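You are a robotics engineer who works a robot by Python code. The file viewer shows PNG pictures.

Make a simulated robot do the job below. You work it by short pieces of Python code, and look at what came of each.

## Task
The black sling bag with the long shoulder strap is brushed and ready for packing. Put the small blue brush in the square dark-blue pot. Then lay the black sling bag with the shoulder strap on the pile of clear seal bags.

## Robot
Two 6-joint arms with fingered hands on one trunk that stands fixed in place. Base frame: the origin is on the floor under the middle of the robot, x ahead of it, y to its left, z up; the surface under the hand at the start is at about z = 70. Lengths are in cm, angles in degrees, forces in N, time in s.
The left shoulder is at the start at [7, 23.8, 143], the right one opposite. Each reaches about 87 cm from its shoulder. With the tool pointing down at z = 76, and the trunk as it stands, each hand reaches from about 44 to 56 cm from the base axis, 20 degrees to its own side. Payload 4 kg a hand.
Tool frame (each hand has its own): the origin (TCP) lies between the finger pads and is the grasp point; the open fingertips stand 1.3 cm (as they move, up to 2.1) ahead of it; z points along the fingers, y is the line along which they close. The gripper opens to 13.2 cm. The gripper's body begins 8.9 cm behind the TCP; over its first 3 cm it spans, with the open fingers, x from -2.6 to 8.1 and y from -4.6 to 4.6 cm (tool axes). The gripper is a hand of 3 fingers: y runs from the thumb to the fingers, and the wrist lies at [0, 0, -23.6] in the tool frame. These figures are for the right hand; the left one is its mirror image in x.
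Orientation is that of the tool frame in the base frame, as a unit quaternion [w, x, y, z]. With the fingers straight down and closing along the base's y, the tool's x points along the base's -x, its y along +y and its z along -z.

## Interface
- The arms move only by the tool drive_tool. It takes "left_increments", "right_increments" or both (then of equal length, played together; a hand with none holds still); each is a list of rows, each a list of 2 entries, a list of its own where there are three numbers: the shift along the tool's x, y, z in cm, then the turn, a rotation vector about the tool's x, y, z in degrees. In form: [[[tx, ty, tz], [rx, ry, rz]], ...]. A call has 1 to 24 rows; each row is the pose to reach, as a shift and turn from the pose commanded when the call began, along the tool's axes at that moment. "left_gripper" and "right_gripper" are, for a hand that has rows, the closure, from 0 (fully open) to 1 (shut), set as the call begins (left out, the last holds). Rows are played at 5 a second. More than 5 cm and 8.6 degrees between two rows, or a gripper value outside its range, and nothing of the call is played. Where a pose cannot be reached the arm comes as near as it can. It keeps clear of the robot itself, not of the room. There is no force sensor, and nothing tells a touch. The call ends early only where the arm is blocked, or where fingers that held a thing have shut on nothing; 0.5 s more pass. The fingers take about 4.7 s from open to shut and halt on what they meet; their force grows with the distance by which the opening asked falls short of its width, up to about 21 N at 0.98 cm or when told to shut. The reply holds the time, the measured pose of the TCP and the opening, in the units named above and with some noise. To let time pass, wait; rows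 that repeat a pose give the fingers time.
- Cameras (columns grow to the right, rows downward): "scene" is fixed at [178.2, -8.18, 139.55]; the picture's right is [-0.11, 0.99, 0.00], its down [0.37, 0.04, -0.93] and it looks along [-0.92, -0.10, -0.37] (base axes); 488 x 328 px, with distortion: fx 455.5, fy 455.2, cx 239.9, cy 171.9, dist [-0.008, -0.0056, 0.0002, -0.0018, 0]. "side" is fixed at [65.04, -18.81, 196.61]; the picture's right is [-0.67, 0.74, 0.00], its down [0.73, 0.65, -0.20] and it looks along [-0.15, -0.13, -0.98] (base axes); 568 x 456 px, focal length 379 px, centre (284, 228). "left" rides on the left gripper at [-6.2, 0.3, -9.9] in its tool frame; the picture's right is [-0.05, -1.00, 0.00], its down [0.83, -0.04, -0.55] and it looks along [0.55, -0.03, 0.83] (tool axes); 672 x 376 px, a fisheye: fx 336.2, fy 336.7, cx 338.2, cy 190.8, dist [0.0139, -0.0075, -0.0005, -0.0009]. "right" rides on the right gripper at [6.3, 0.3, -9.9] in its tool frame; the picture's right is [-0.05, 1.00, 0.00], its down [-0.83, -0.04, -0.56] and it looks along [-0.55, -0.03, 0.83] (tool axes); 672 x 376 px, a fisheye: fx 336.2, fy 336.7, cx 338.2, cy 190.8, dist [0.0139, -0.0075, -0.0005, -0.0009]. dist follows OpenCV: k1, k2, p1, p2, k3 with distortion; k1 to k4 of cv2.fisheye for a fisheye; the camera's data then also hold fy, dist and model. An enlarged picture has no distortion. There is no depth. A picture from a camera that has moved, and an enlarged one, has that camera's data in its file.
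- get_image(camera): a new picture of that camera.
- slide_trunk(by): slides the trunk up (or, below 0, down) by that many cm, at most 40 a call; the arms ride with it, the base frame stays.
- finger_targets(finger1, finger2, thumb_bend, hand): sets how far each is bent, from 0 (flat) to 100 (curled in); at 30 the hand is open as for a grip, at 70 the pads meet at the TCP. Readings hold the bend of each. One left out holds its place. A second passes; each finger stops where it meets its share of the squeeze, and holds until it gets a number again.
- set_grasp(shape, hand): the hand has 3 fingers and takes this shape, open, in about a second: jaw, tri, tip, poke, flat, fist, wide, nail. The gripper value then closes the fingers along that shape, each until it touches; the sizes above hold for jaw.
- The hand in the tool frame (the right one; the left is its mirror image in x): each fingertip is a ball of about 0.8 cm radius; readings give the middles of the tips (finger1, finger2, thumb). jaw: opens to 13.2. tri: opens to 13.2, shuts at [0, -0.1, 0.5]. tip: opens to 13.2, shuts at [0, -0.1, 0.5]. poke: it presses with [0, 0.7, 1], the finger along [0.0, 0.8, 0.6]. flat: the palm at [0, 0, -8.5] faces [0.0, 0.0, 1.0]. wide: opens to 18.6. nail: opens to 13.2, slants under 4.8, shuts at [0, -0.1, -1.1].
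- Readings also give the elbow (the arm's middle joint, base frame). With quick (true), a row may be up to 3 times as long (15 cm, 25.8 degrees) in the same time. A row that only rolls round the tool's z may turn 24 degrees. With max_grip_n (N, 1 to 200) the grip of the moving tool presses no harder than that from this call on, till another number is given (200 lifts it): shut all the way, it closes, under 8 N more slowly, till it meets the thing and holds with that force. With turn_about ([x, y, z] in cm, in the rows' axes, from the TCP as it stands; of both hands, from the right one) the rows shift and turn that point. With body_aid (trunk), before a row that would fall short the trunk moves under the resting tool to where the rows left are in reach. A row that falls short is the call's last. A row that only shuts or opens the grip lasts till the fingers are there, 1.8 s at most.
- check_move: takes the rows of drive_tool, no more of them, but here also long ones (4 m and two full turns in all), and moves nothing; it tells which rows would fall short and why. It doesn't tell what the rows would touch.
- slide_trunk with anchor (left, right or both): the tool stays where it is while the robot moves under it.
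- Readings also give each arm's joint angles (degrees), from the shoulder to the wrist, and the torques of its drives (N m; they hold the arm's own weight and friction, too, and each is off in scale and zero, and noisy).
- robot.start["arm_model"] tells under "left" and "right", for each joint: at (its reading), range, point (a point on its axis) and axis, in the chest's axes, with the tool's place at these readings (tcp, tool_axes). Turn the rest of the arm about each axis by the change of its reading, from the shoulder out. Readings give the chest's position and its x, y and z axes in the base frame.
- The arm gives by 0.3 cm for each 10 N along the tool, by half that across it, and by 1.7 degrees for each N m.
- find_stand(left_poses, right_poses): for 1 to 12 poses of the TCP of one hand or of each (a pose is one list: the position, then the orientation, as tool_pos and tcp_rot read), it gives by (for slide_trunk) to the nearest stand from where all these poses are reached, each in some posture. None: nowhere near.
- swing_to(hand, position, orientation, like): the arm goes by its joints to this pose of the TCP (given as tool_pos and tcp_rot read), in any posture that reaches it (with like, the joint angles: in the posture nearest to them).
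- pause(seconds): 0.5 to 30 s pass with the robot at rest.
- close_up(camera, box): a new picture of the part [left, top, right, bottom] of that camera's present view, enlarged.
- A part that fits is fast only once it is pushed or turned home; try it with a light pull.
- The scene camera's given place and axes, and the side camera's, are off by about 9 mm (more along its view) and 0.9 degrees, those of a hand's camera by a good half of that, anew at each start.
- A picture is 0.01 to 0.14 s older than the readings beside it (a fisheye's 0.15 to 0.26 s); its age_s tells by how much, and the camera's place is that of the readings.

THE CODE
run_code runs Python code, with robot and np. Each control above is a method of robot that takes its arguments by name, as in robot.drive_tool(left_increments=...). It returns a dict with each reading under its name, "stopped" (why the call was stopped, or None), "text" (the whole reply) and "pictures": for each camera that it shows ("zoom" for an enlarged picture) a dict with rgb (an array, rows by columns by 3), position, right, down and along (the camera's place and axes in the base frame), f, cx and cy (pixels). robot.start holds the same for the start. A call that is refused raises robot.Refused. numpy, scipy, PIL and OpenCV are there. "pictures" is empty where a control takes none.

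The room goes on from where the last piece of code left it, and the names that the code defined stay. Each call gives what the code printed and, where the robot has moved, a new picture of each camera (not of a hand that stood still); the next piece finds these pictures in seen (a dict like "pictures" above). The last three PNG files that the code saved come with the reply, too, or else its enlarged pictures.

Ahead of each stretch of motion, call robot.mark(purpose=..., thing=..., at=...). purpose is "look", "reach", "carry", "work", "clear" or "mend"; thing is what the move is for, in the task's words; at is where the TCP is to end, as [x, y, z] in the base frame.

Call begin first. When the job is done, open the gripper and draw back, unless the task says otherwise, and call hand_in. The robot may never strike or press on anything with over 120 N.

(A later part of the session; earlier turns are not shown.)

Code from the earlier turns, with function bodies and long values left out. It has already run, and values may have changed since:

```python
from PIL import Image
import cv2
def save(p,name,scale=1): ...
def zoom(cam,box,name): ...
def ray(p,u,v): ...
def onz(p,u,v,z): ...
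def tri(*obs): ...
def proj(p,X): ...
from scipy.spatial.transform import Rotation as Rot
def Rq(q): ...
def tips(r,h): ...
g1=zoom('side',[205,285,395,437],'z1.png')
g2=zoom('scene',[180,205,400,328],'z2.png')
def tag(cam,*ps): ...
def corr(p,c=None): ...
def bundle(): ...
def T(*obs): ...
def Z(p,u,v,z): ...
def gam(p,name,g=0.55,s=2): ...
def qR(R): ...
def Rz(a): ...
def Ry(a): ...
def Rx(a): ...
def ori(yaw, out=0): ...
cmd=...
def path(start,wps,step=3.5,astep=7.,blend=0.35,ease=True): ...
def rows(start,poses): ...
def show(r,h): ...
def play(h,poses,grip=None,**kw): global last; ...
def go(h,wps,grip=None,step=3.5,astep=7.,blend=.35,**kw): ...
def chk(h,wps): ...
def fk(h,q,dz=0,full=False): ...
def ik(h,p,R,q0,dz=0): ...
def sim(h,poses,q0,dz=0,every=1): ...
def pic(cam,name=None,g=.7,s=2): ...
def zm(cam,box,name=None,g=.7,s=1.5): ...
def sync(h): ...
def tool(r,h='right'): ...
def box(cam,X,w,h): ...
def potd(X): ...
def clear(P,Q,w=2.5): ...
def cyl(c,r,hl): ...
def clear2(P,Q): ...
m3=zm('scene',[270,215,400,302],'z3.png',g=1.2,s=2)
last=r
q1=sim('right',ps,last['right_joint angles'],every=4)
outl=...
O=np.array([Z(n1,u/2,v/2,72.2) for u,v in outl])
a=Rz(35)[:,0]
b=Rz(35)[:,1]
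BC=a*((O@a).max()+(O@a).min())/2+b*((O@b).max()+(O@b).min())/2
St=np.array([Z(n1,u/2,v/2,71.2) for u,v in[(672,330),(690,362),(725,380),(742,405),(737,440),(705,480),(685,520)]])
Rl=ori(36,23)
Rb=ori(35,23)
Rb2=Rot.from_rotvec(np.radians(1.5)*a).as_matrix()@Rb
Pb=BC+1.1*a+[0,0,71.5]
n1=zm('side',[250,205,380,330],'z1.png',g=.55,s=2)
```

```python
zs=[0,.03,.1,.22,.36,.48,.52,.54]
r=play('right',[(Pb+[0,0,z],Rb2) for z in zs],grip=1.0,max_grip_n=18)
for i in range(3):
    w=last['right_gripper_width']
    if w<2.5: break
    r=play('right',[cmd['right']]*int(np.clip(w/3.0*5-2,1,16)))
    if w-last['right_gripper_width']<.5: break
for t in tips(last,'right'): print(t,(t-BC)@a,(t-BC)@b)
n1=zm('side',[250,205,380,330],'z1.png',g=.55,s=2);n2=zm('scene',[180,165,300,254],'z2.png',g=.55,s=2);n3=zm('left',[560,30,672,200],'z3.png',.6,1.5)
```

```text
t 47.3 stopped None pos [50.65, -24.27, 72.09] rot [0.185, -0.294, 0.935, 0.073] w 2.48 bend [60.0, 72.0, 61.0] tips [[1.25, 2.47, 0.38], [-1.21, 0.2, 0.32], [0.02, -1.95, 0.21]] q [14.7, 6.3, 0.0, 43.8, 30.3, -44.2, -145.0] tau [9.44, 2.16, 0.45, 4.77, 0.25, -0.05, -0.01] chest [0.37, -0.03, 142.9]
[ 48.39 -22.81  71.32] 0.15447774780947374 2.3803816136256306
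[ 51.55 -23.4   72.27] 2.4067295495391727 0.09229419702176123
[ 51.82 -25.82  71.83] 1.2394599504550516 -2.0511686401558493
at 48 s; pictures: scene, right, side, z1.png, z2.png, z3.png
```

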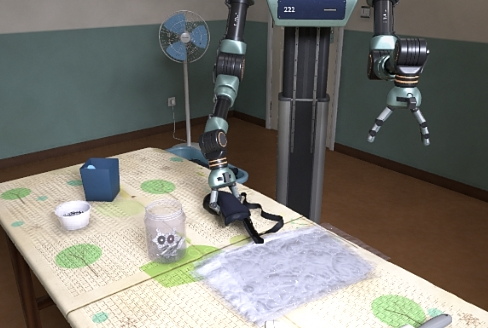

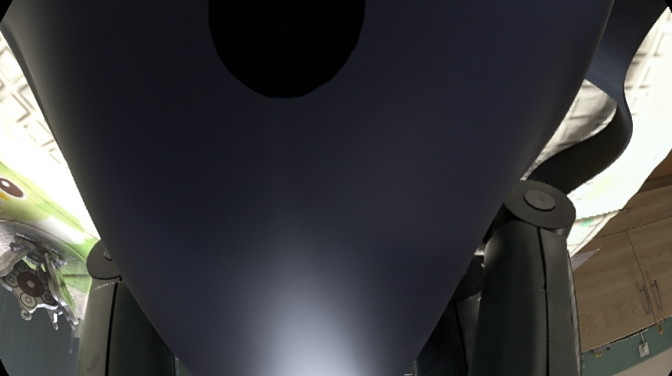

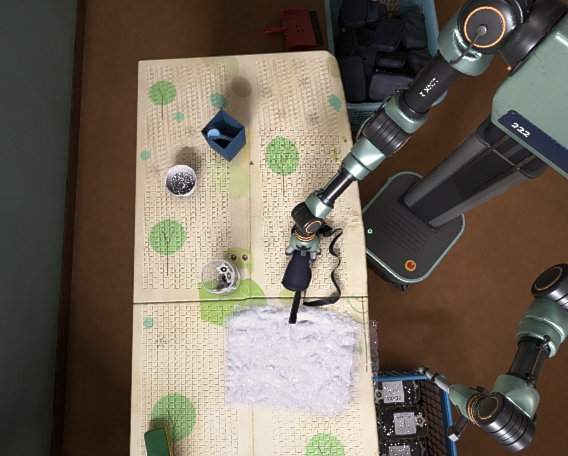

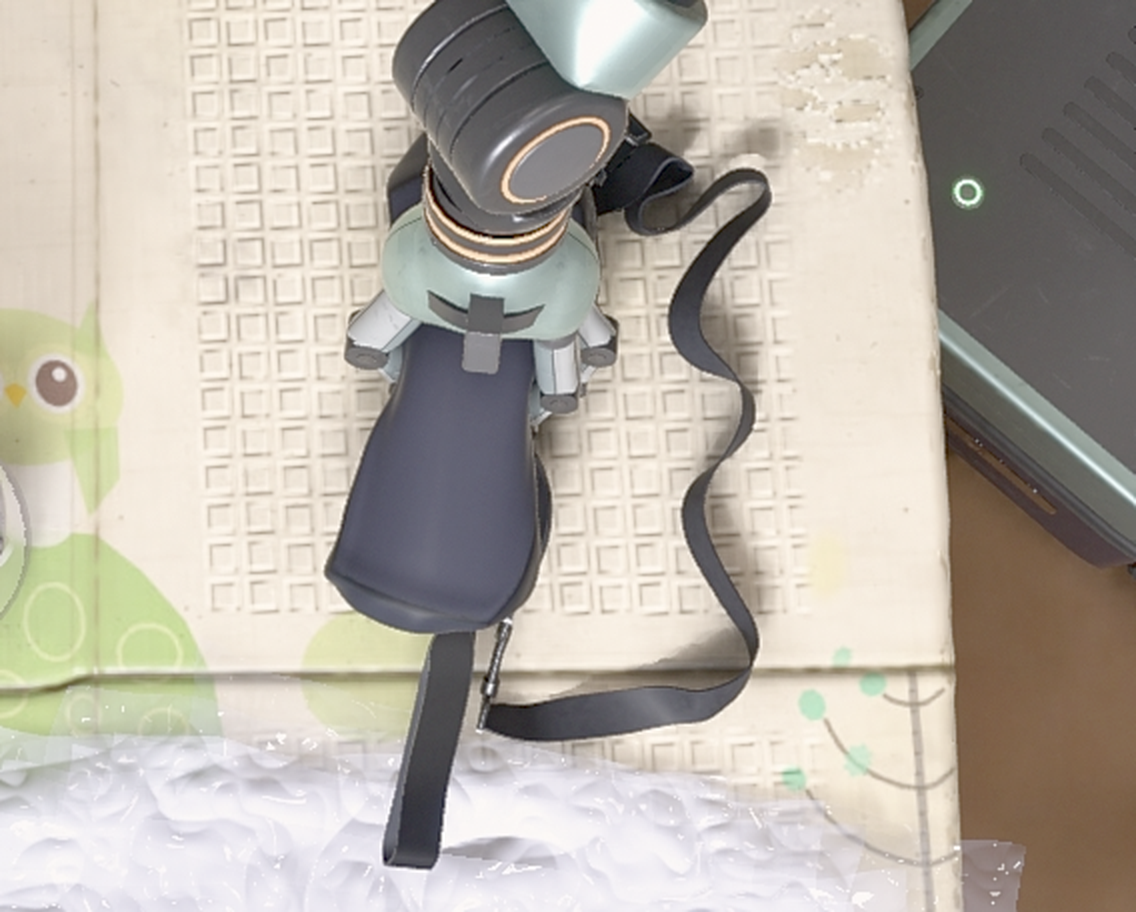

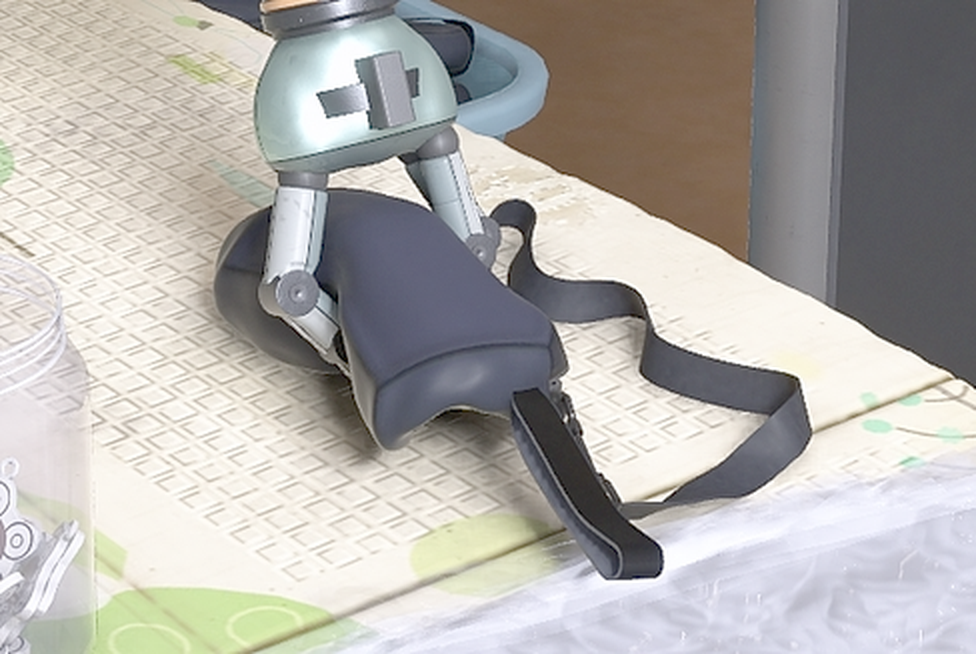

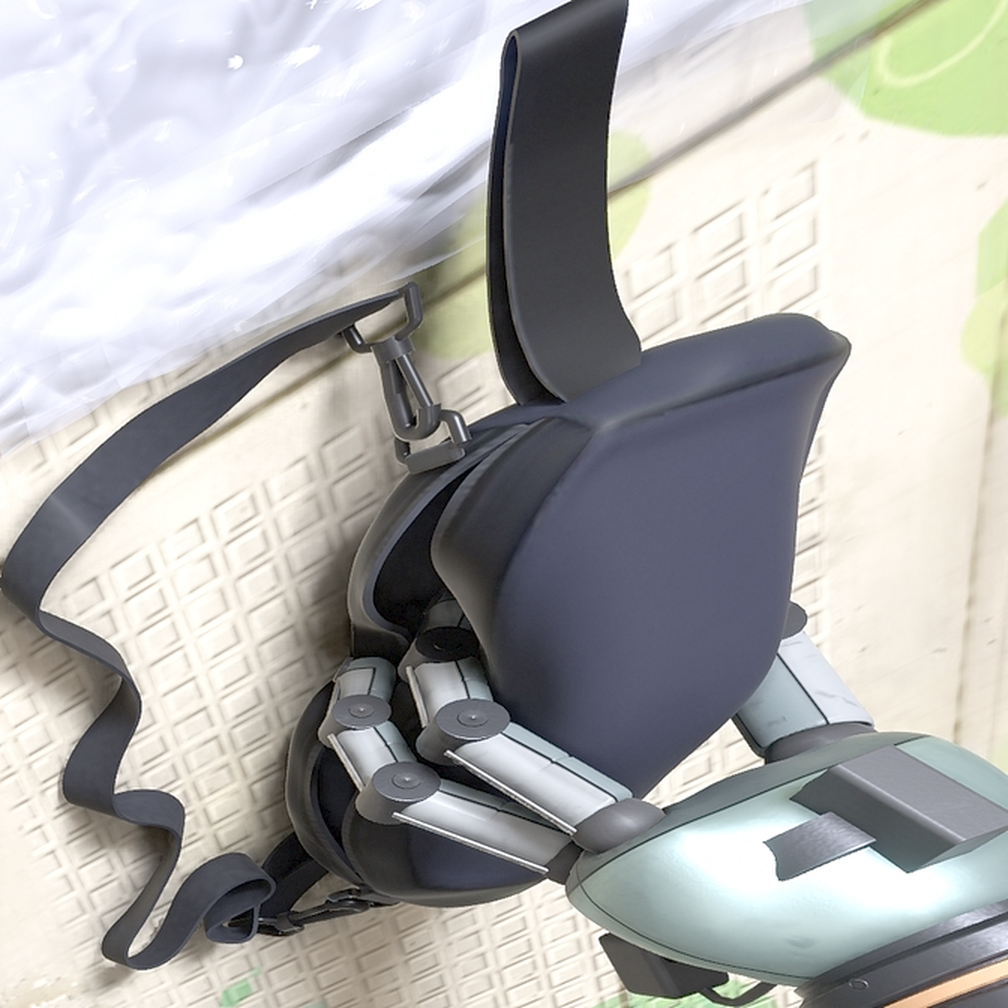

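```python
robot.mark(purpose='carry',thing='black sling bag',at=[74.5,-7,74.3])
sync('right')
r=go('right',[(Pb+[0,0,14],Rb2)],step=2.8)
n1=zm('side',[250,205,380,340],'z1.png',g=.55,s=2);n2=zm('scene',[165,120,315,254],'z2.png',g=.55,s=2);n3=zm('left',[540,40,672,260],'z3.png',.6,1.5)
Rl=ori(35,26)
chk('right',[([55,-20,103],ori(35,24)),([72.5,-5.5,105],Rl),([75,-7,105],Rl)])
```

```text
t 49.7 stopped None pos [50.38, -24.17, 85.55] rot [0.184, -0.294, 0.935, 0.073] w 0.86 bend [69.0, 73.0, 66.0] tips [[1.19, 1.12, 0.22], [-1.18, -0.03, 0.54], [0.06, -1.32, 0.3]] q [2.9, 9.5, 0.0, 84.9, 24.8, -70.5, -128.7] tau [9.13, 2.08, 0.52, 5.92, 0.38, 0.32, -0.06] chest [0.37, -0.04, 142.89]
every row is in reach
right fingertips at the last pose, as now bent (base frame): [[73.5, -6.6, 104.3], [76.0, -6.2, 105.0], [75.8, -7.9, 104.7]]
at 50 s; pictures: scene, right, side, z1.png, z2.png, z3.png
```

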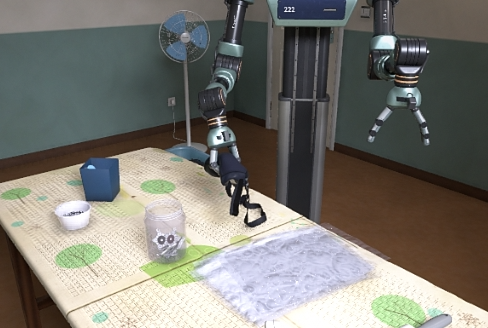

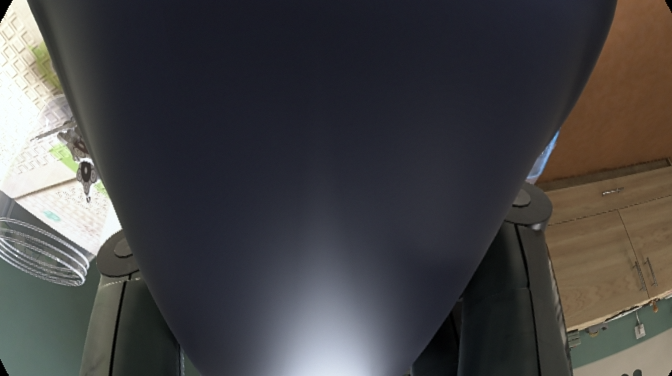

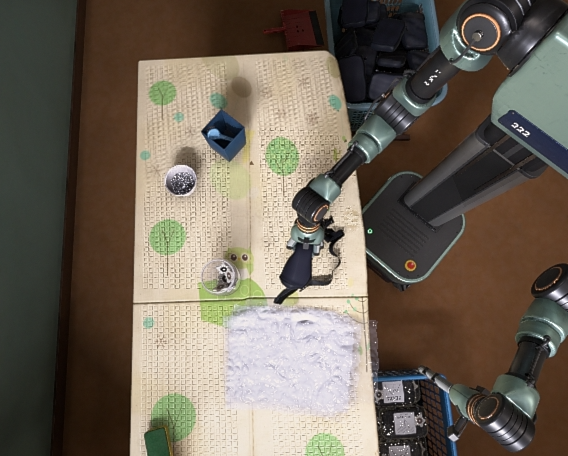

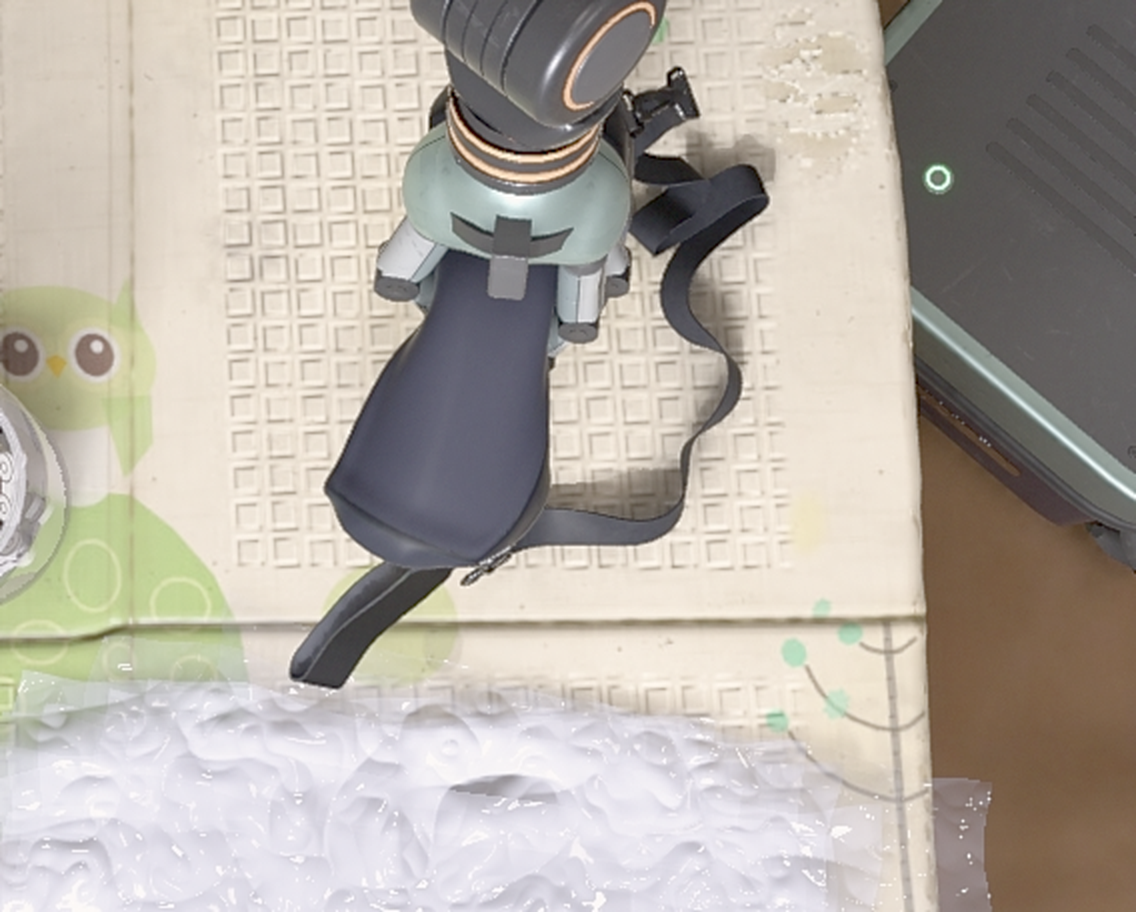

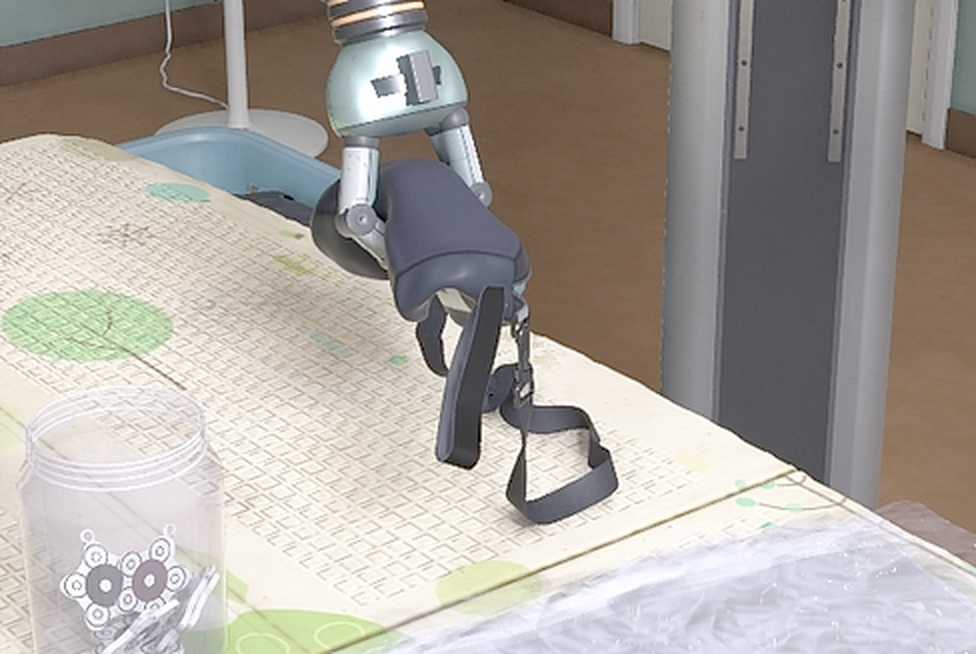

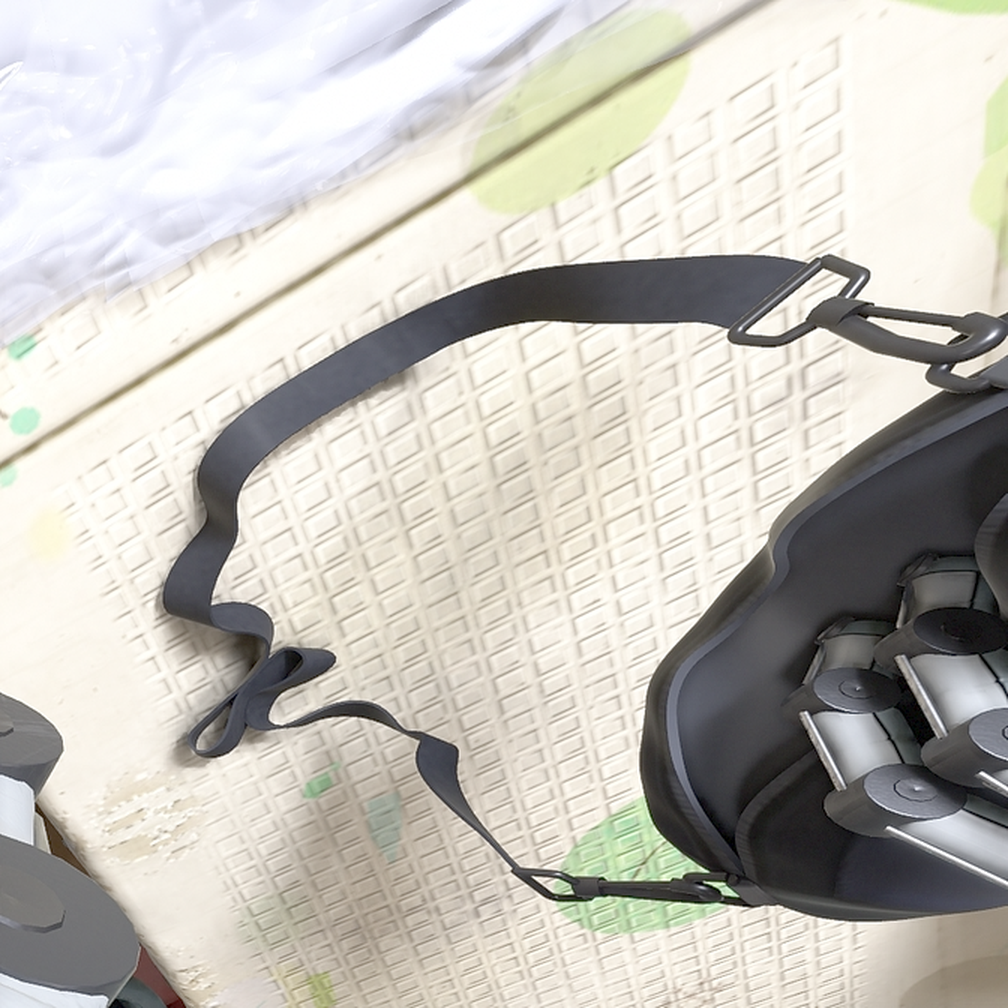

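```python
Rl=ori(38,26)
for p in([73,-2,109],[73,-3.5,109],[72.5,-5,109]):
    print(p,ik('right',np.array(p,float),Rl,q1)[0]);chk('right',[([54,-21,106],ori(35,24)),(p,Rl)])
```

```text
[73, -2, 109] [  54.54  -15.87    0.     44.73    2.36  -76.88 -116.92]
every row is in reach
right fingertips at the last pose, as now bent (base frame): [[71.5, -1.7, 108.3], [74.0, -1.1, 109.0], [73.9, -2.8, 108.7]]
[73, -3.5, 109] [  53.58  -14.5     0.     46.89    3.4   -78.17 -118.02]
every row is in reach
right fingertips at the last pose, as now bent (base frame): [[71.5, -3.2, 108.3], [74.0, -2.6, 109.0], [73.9, -4.4, 108.7]]
[72.5, -5, 109] [  51.36  -13.32    0.     51.28    4.14  -80.49 -119.06]
every row is in reach
right fingertips at the last pose, as now bent (base frame): [[71.0, -4.7, 108.3], [73.5, -4.1, 109.0], [73.4, -5.9, 108.7]]
at 50 s; pictures: scene, side
```

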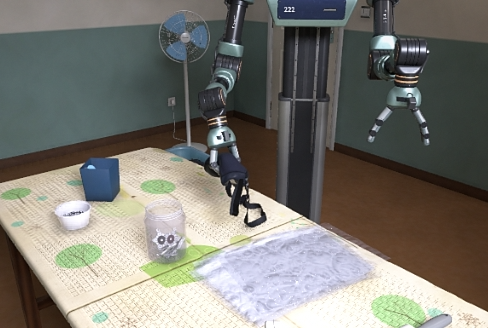

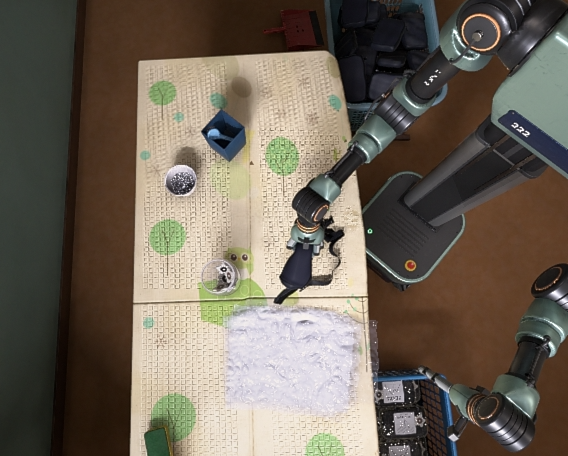

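```python
sync('right')
r=go('right',[([54,-21,107],ori(35,24)),([73,-2,109],Rl)],step=2.8,astep=5)
d1=zm('scene',[190,70,420,300],'z1.png',s=2);d2=zm('side',[215,280,425,450],'z2.png',s=2);d3=pic('left','z3.png',.7,1.5)
```

```text
t 54.8 stopped None pos [73.08, -1.89, 108.8] rot [0.209, -0.317, 0.922, 0.074] w 0.97 bend [66.0, 72.0, 66.0] tips [[1.24, 1.44, 0.32], [-1.16, 0.07, 0.58], [0.05, -1.33, 0.23]] q [54.6, -16.0, 0.0, 44.9, 2.3, -77.2, -116.7] tau [18.84, -3.54, 0.26, 6.84, 0.25, 0.28, -0.01] chest [0.52, 0.09, 142.87]
at 56 s; pictures: scene, right, side, z1.png, z2.png, z3.png
```

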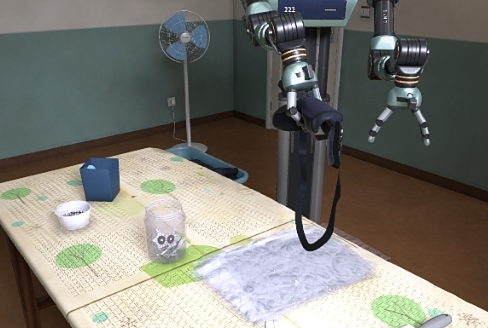

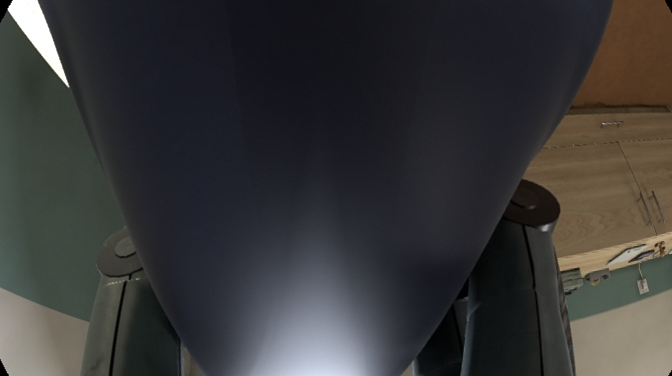

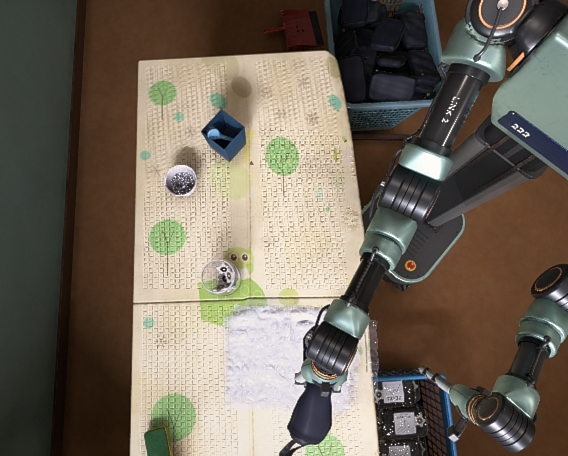

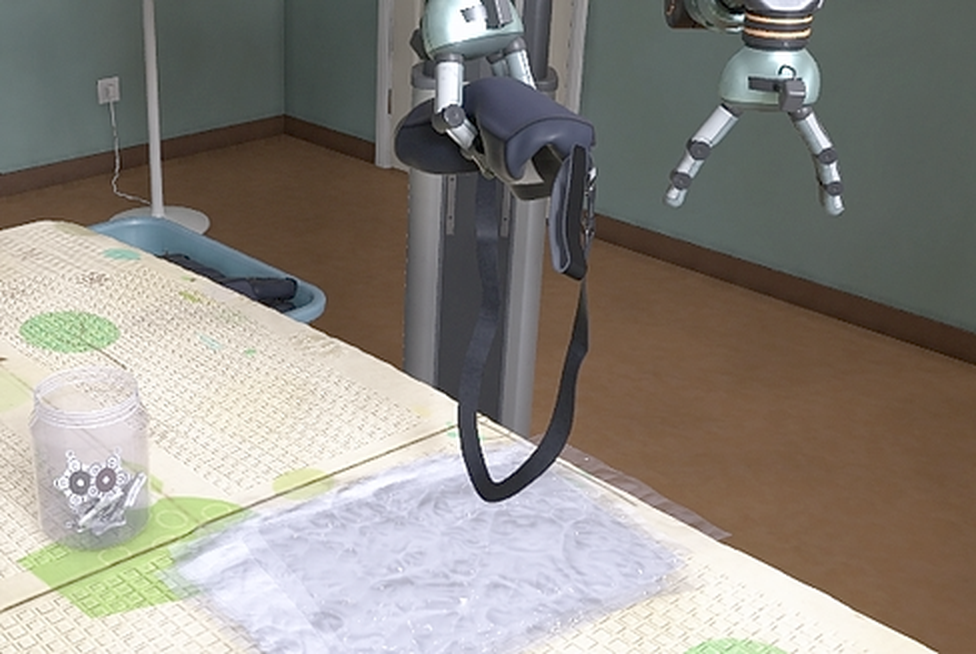

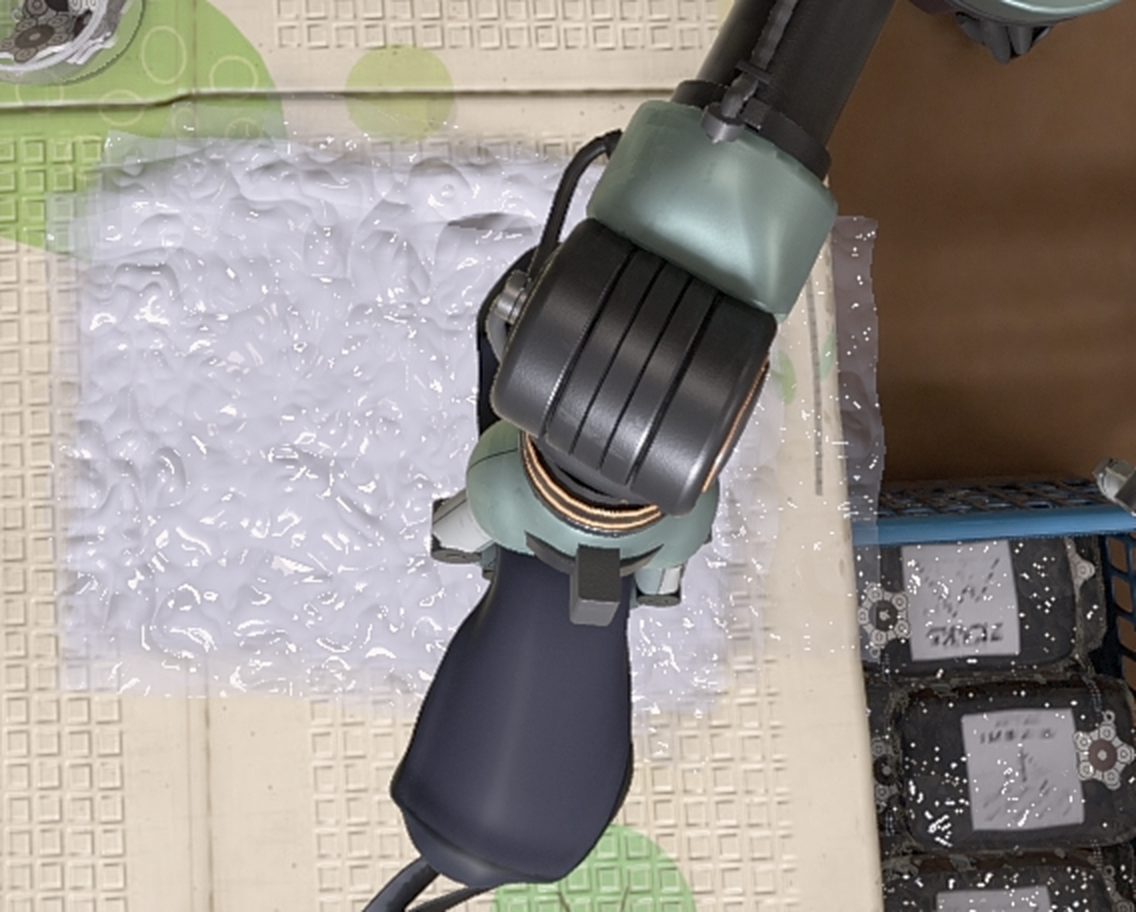

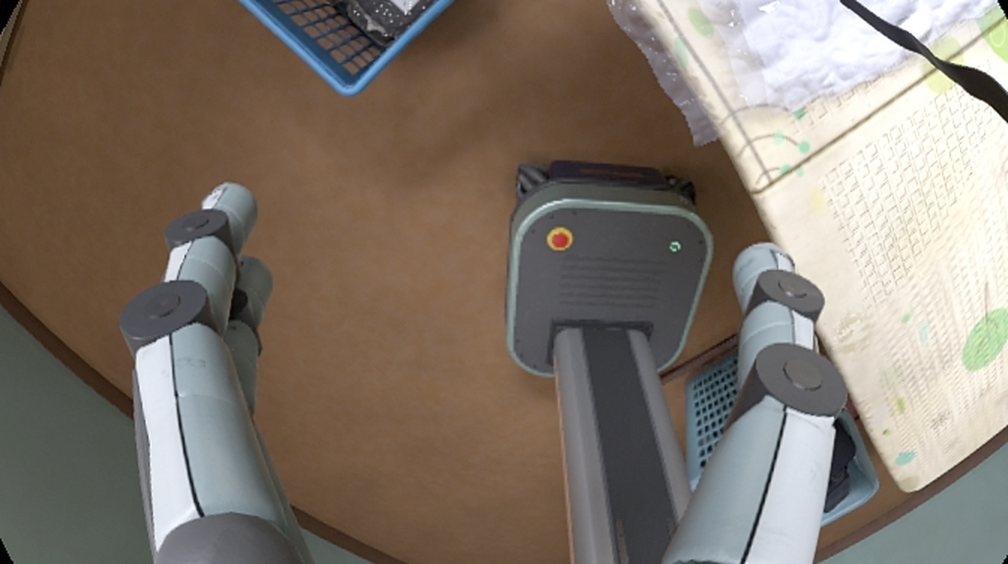

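```python
Pl=np.array([76.0,-9.3,75.0])
robot.mark(purpose='carry',thing='black sling bag',at=Pl.tolist())
r=robot.slide_trunk(by=-29.5);last=r;show(r,'right');print(r['left_tool_pos'])
cmd['right']=(np.array(last['right_tool_pos']),cmd['right'][1])
d1=zm('scene',[215,165,425,310],'z1.png',s=2);d2=zm('side',[215,280,445,450],'z2.png',s=2)
Rl2=ori(38,29)
print(ik('right',Pl,Rl2,last['right_joint angles'],-29.5));chk('right',[(Pl,Rl2)])
```

```text
t 60.6 stopped None pos [73.02, -1.72, 79.55] rot [0.209, -0.317, 0.922, 0.074] w 0.81 bend [69.0, 72.0, 66.0] tips [[1.18, 1.17, 0.22], [-1.21, 0.09, 0.47], [-0.03, -1.26, 0.28]] q [54.7, -16.0, 0.0, 45.0, 2.3, -77.4, -116.7] tau [19.02, -2.91, 0.66, 6.11, 0.28, 0.44, -0.06] chest [0.36, 0.01, 113.42]
[54.45, 23.78, 70.62]
(array([  57.92,   -7.1 ,    0.  ,   30.94,   12.69,  -64.8 , -125.74]), np.float64(6.66862872429566e-11))
every row is in reach
right fingertips at the last pose, as now bent (base frame): [[74.5, -8.9, 73.9], [77.1, -8.5, 74.8], [77.1, -10.5, 74.5]]
at 62 s; pictures: scene, right, left, side, z1.png, z2.png
```

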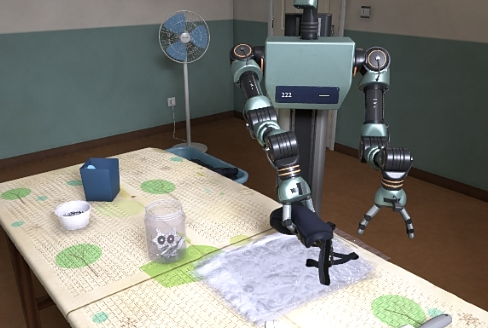

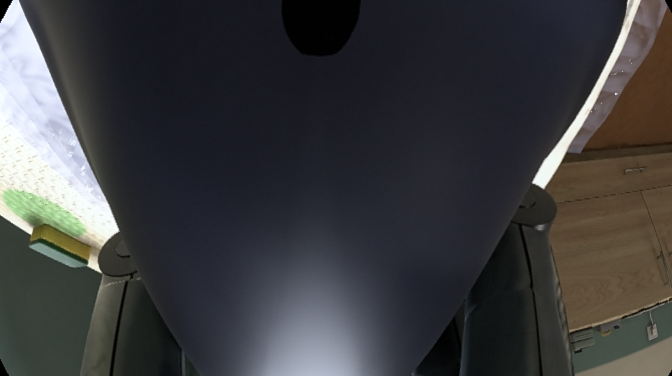

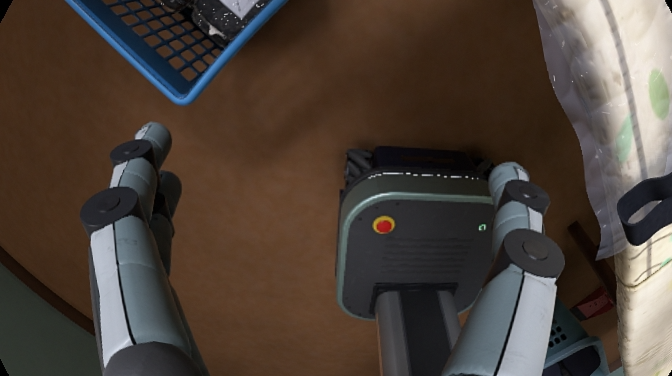

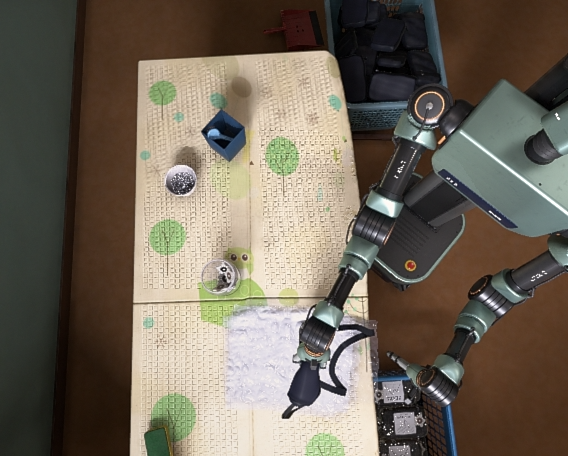

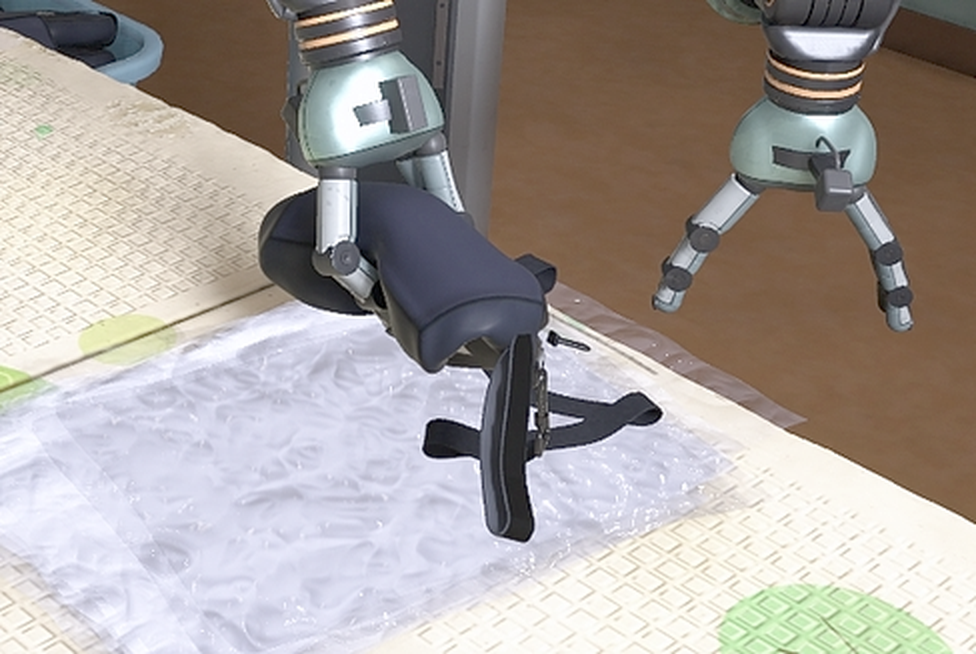

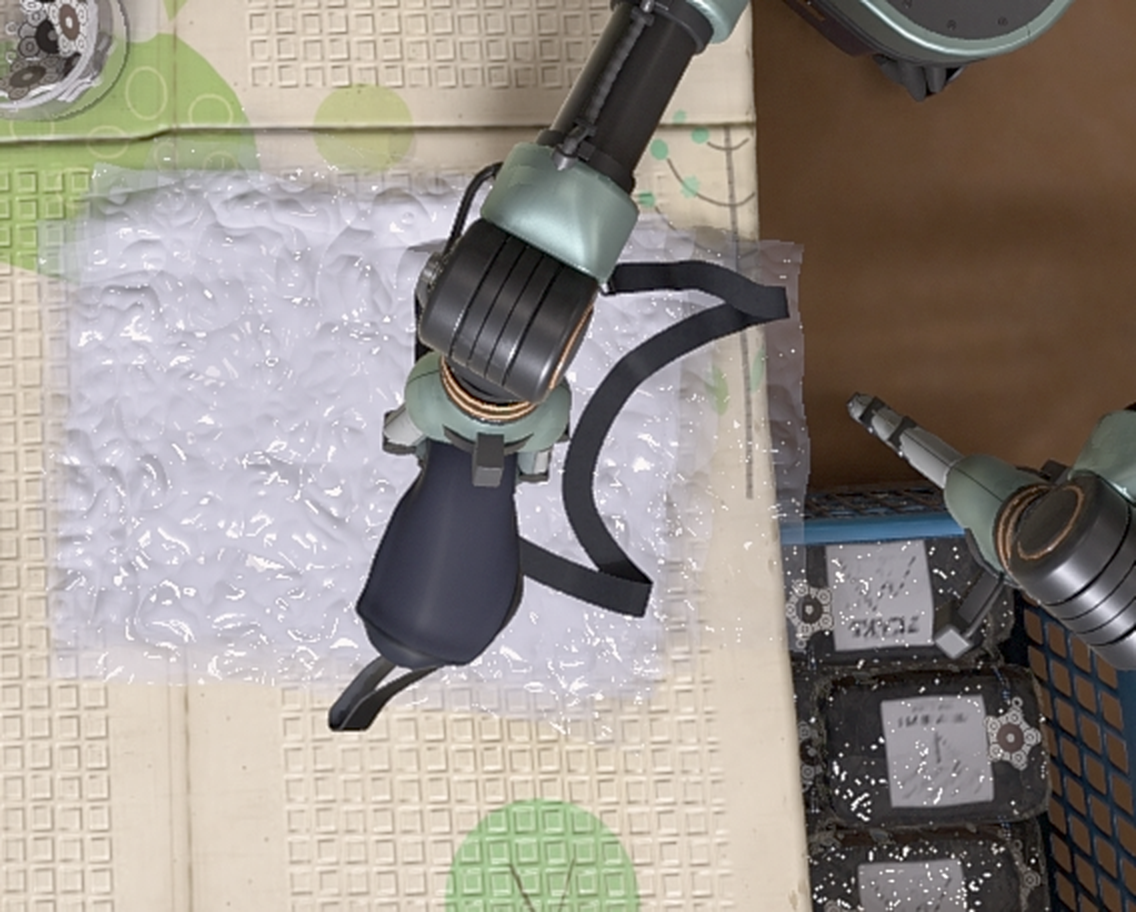

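```python
Pl=np.array([76.0,-9.3,75.3])
r=go('right',[(Pl,Rl2)],step=1.6)
d1=zm('scene',[205,180,385,310],'z1.png',s=2);d2=zm('side',[215,280,425,450],'z2.png',s=2);d3=zm('left',[560,0,672,200],'z3.png',.6,1.5)
```

```text
t 67.1 stopped None pos [76.3, -9.48, 75.14] rot [0.234, -0.316, 0.916, 0.083] w 0.76 bend [68.0, 72.0, 66.0] tips [[1.16, 1.22, 0.34], [-1.21, 0.05, 0.57], [-0.03, -1.26, 0.28]] q [58.2, -6.9, 0.0, 31.3, 12.9, -65.7, -125.8] tau [18.68, -1.33, 0.35, 6.19, 0.23, 0.2, 0.02] chest [0.38, -0.02, 113.42]
at 68 s; pictures: scene, right, side, z1.png, z2.png, z3.png
```

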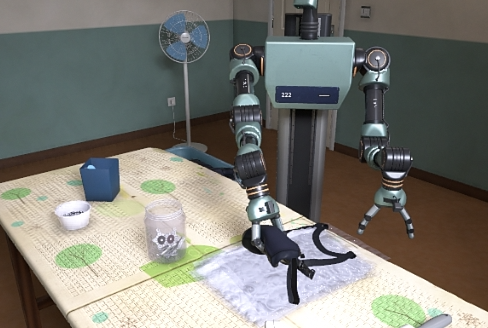

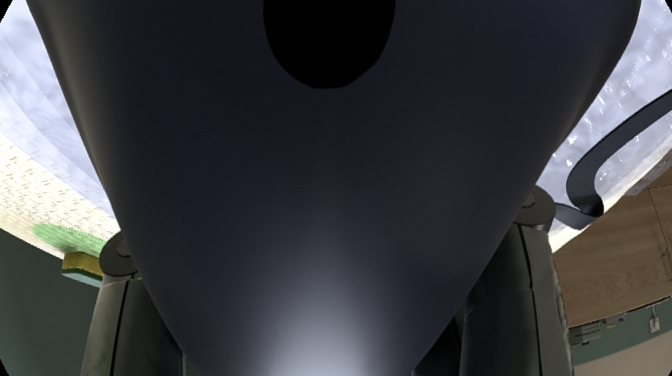

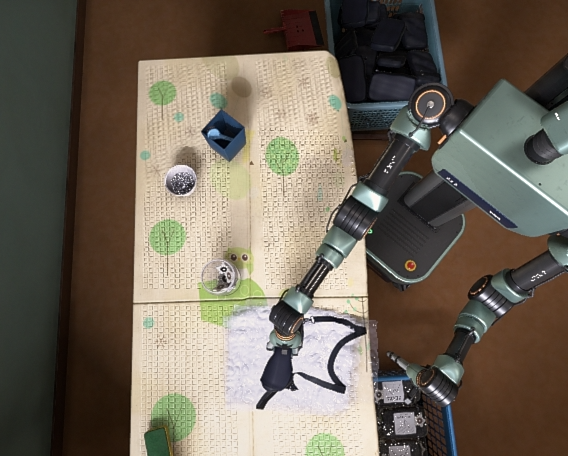

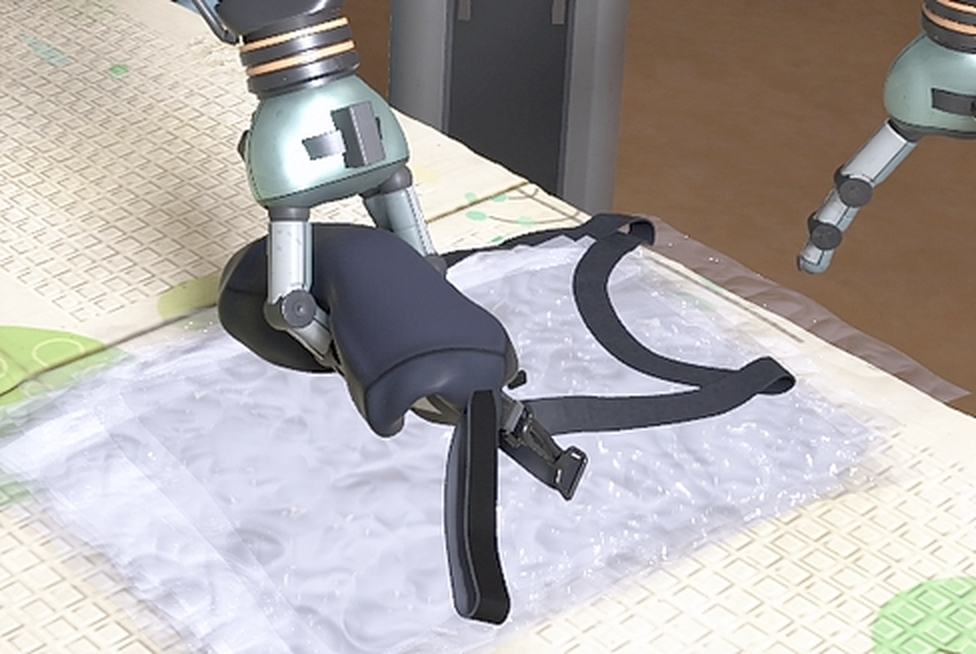

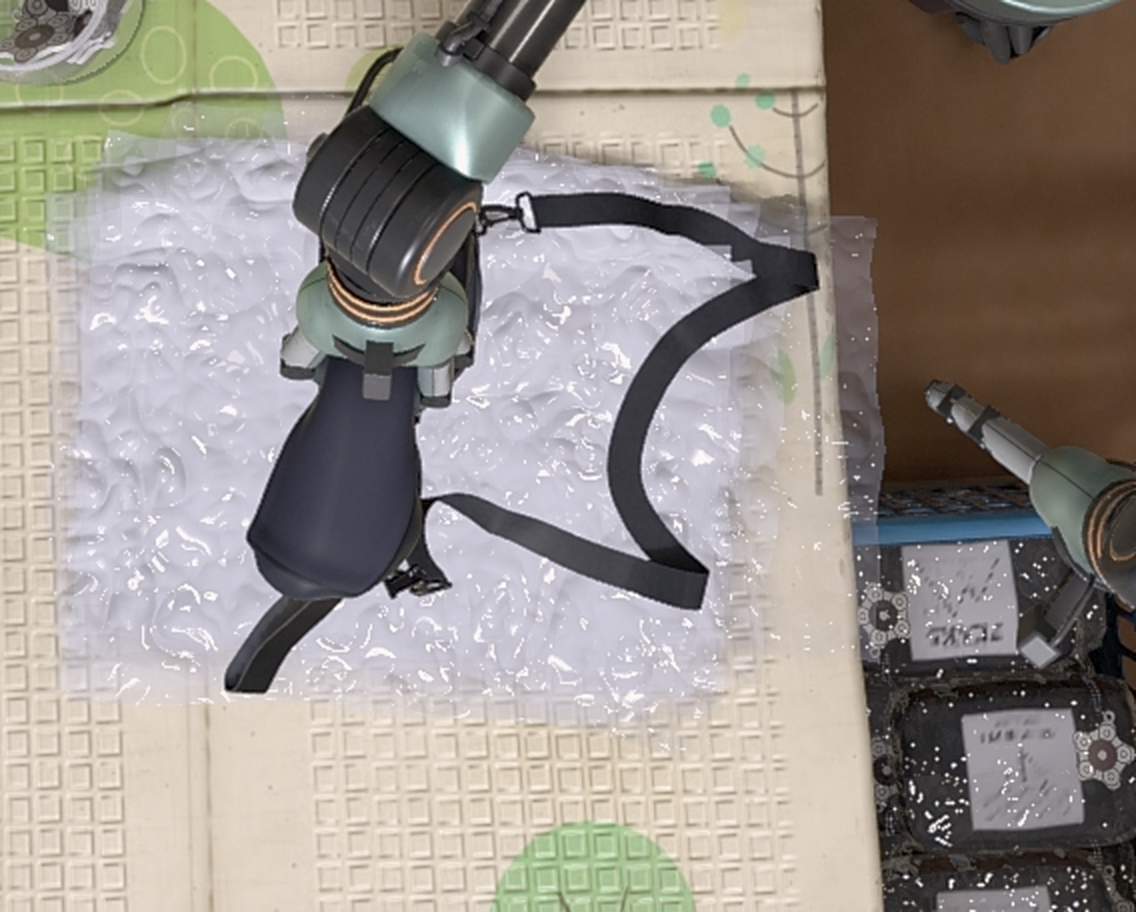

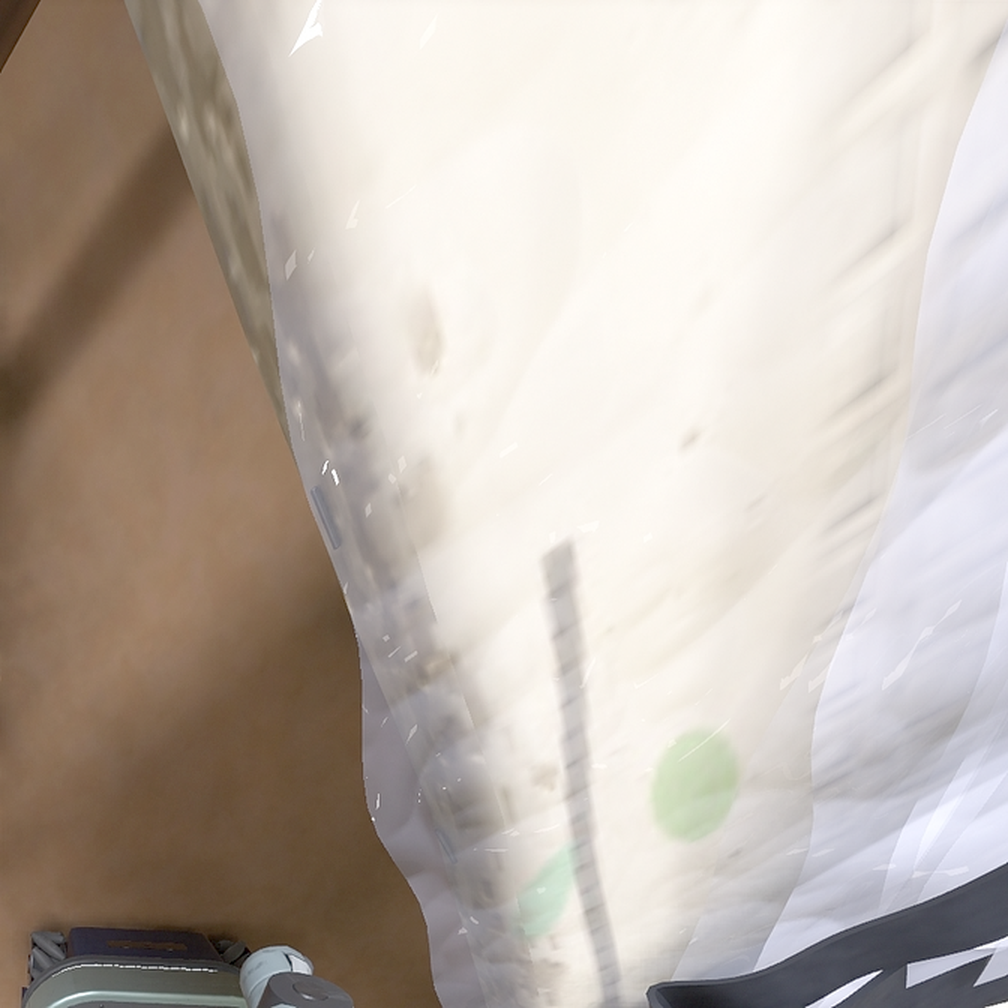

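```python
g2b=zm('scene',[180,205,400,328]);m3b=zm('scene',[270,215,400,302]);g1b=zm('side',[205,285,395,437])
def enh(p,s=2):
    g=cv2.cvtColor(p['rgb'],cv2.COLOR_RGB2LAB);g[...,0]=cv2.createCLAHE(3.0,(4,4)).apply(g[...,0]);im=cv2.cvtColor(g,cv2.COLOR_LAB2RGB)
    return cv2.resize(im,None,fx=s,fy=s,interpolation=cv2.INTER_CUBIC)
Image.fromarray(np.vstack([enh(g2),enh(g2b)])).save('z1.png')
Image.fromarray(np.vstack([enh(m3),enh(m3b)])).save('z2.png')
Image.fromarray(np.hstack([enh(g1,1.5),enh(g1b,1.5)])).save('z3.png')
```

```text
at 72 s; pictures: z1.png, z2.png, z3.png
```

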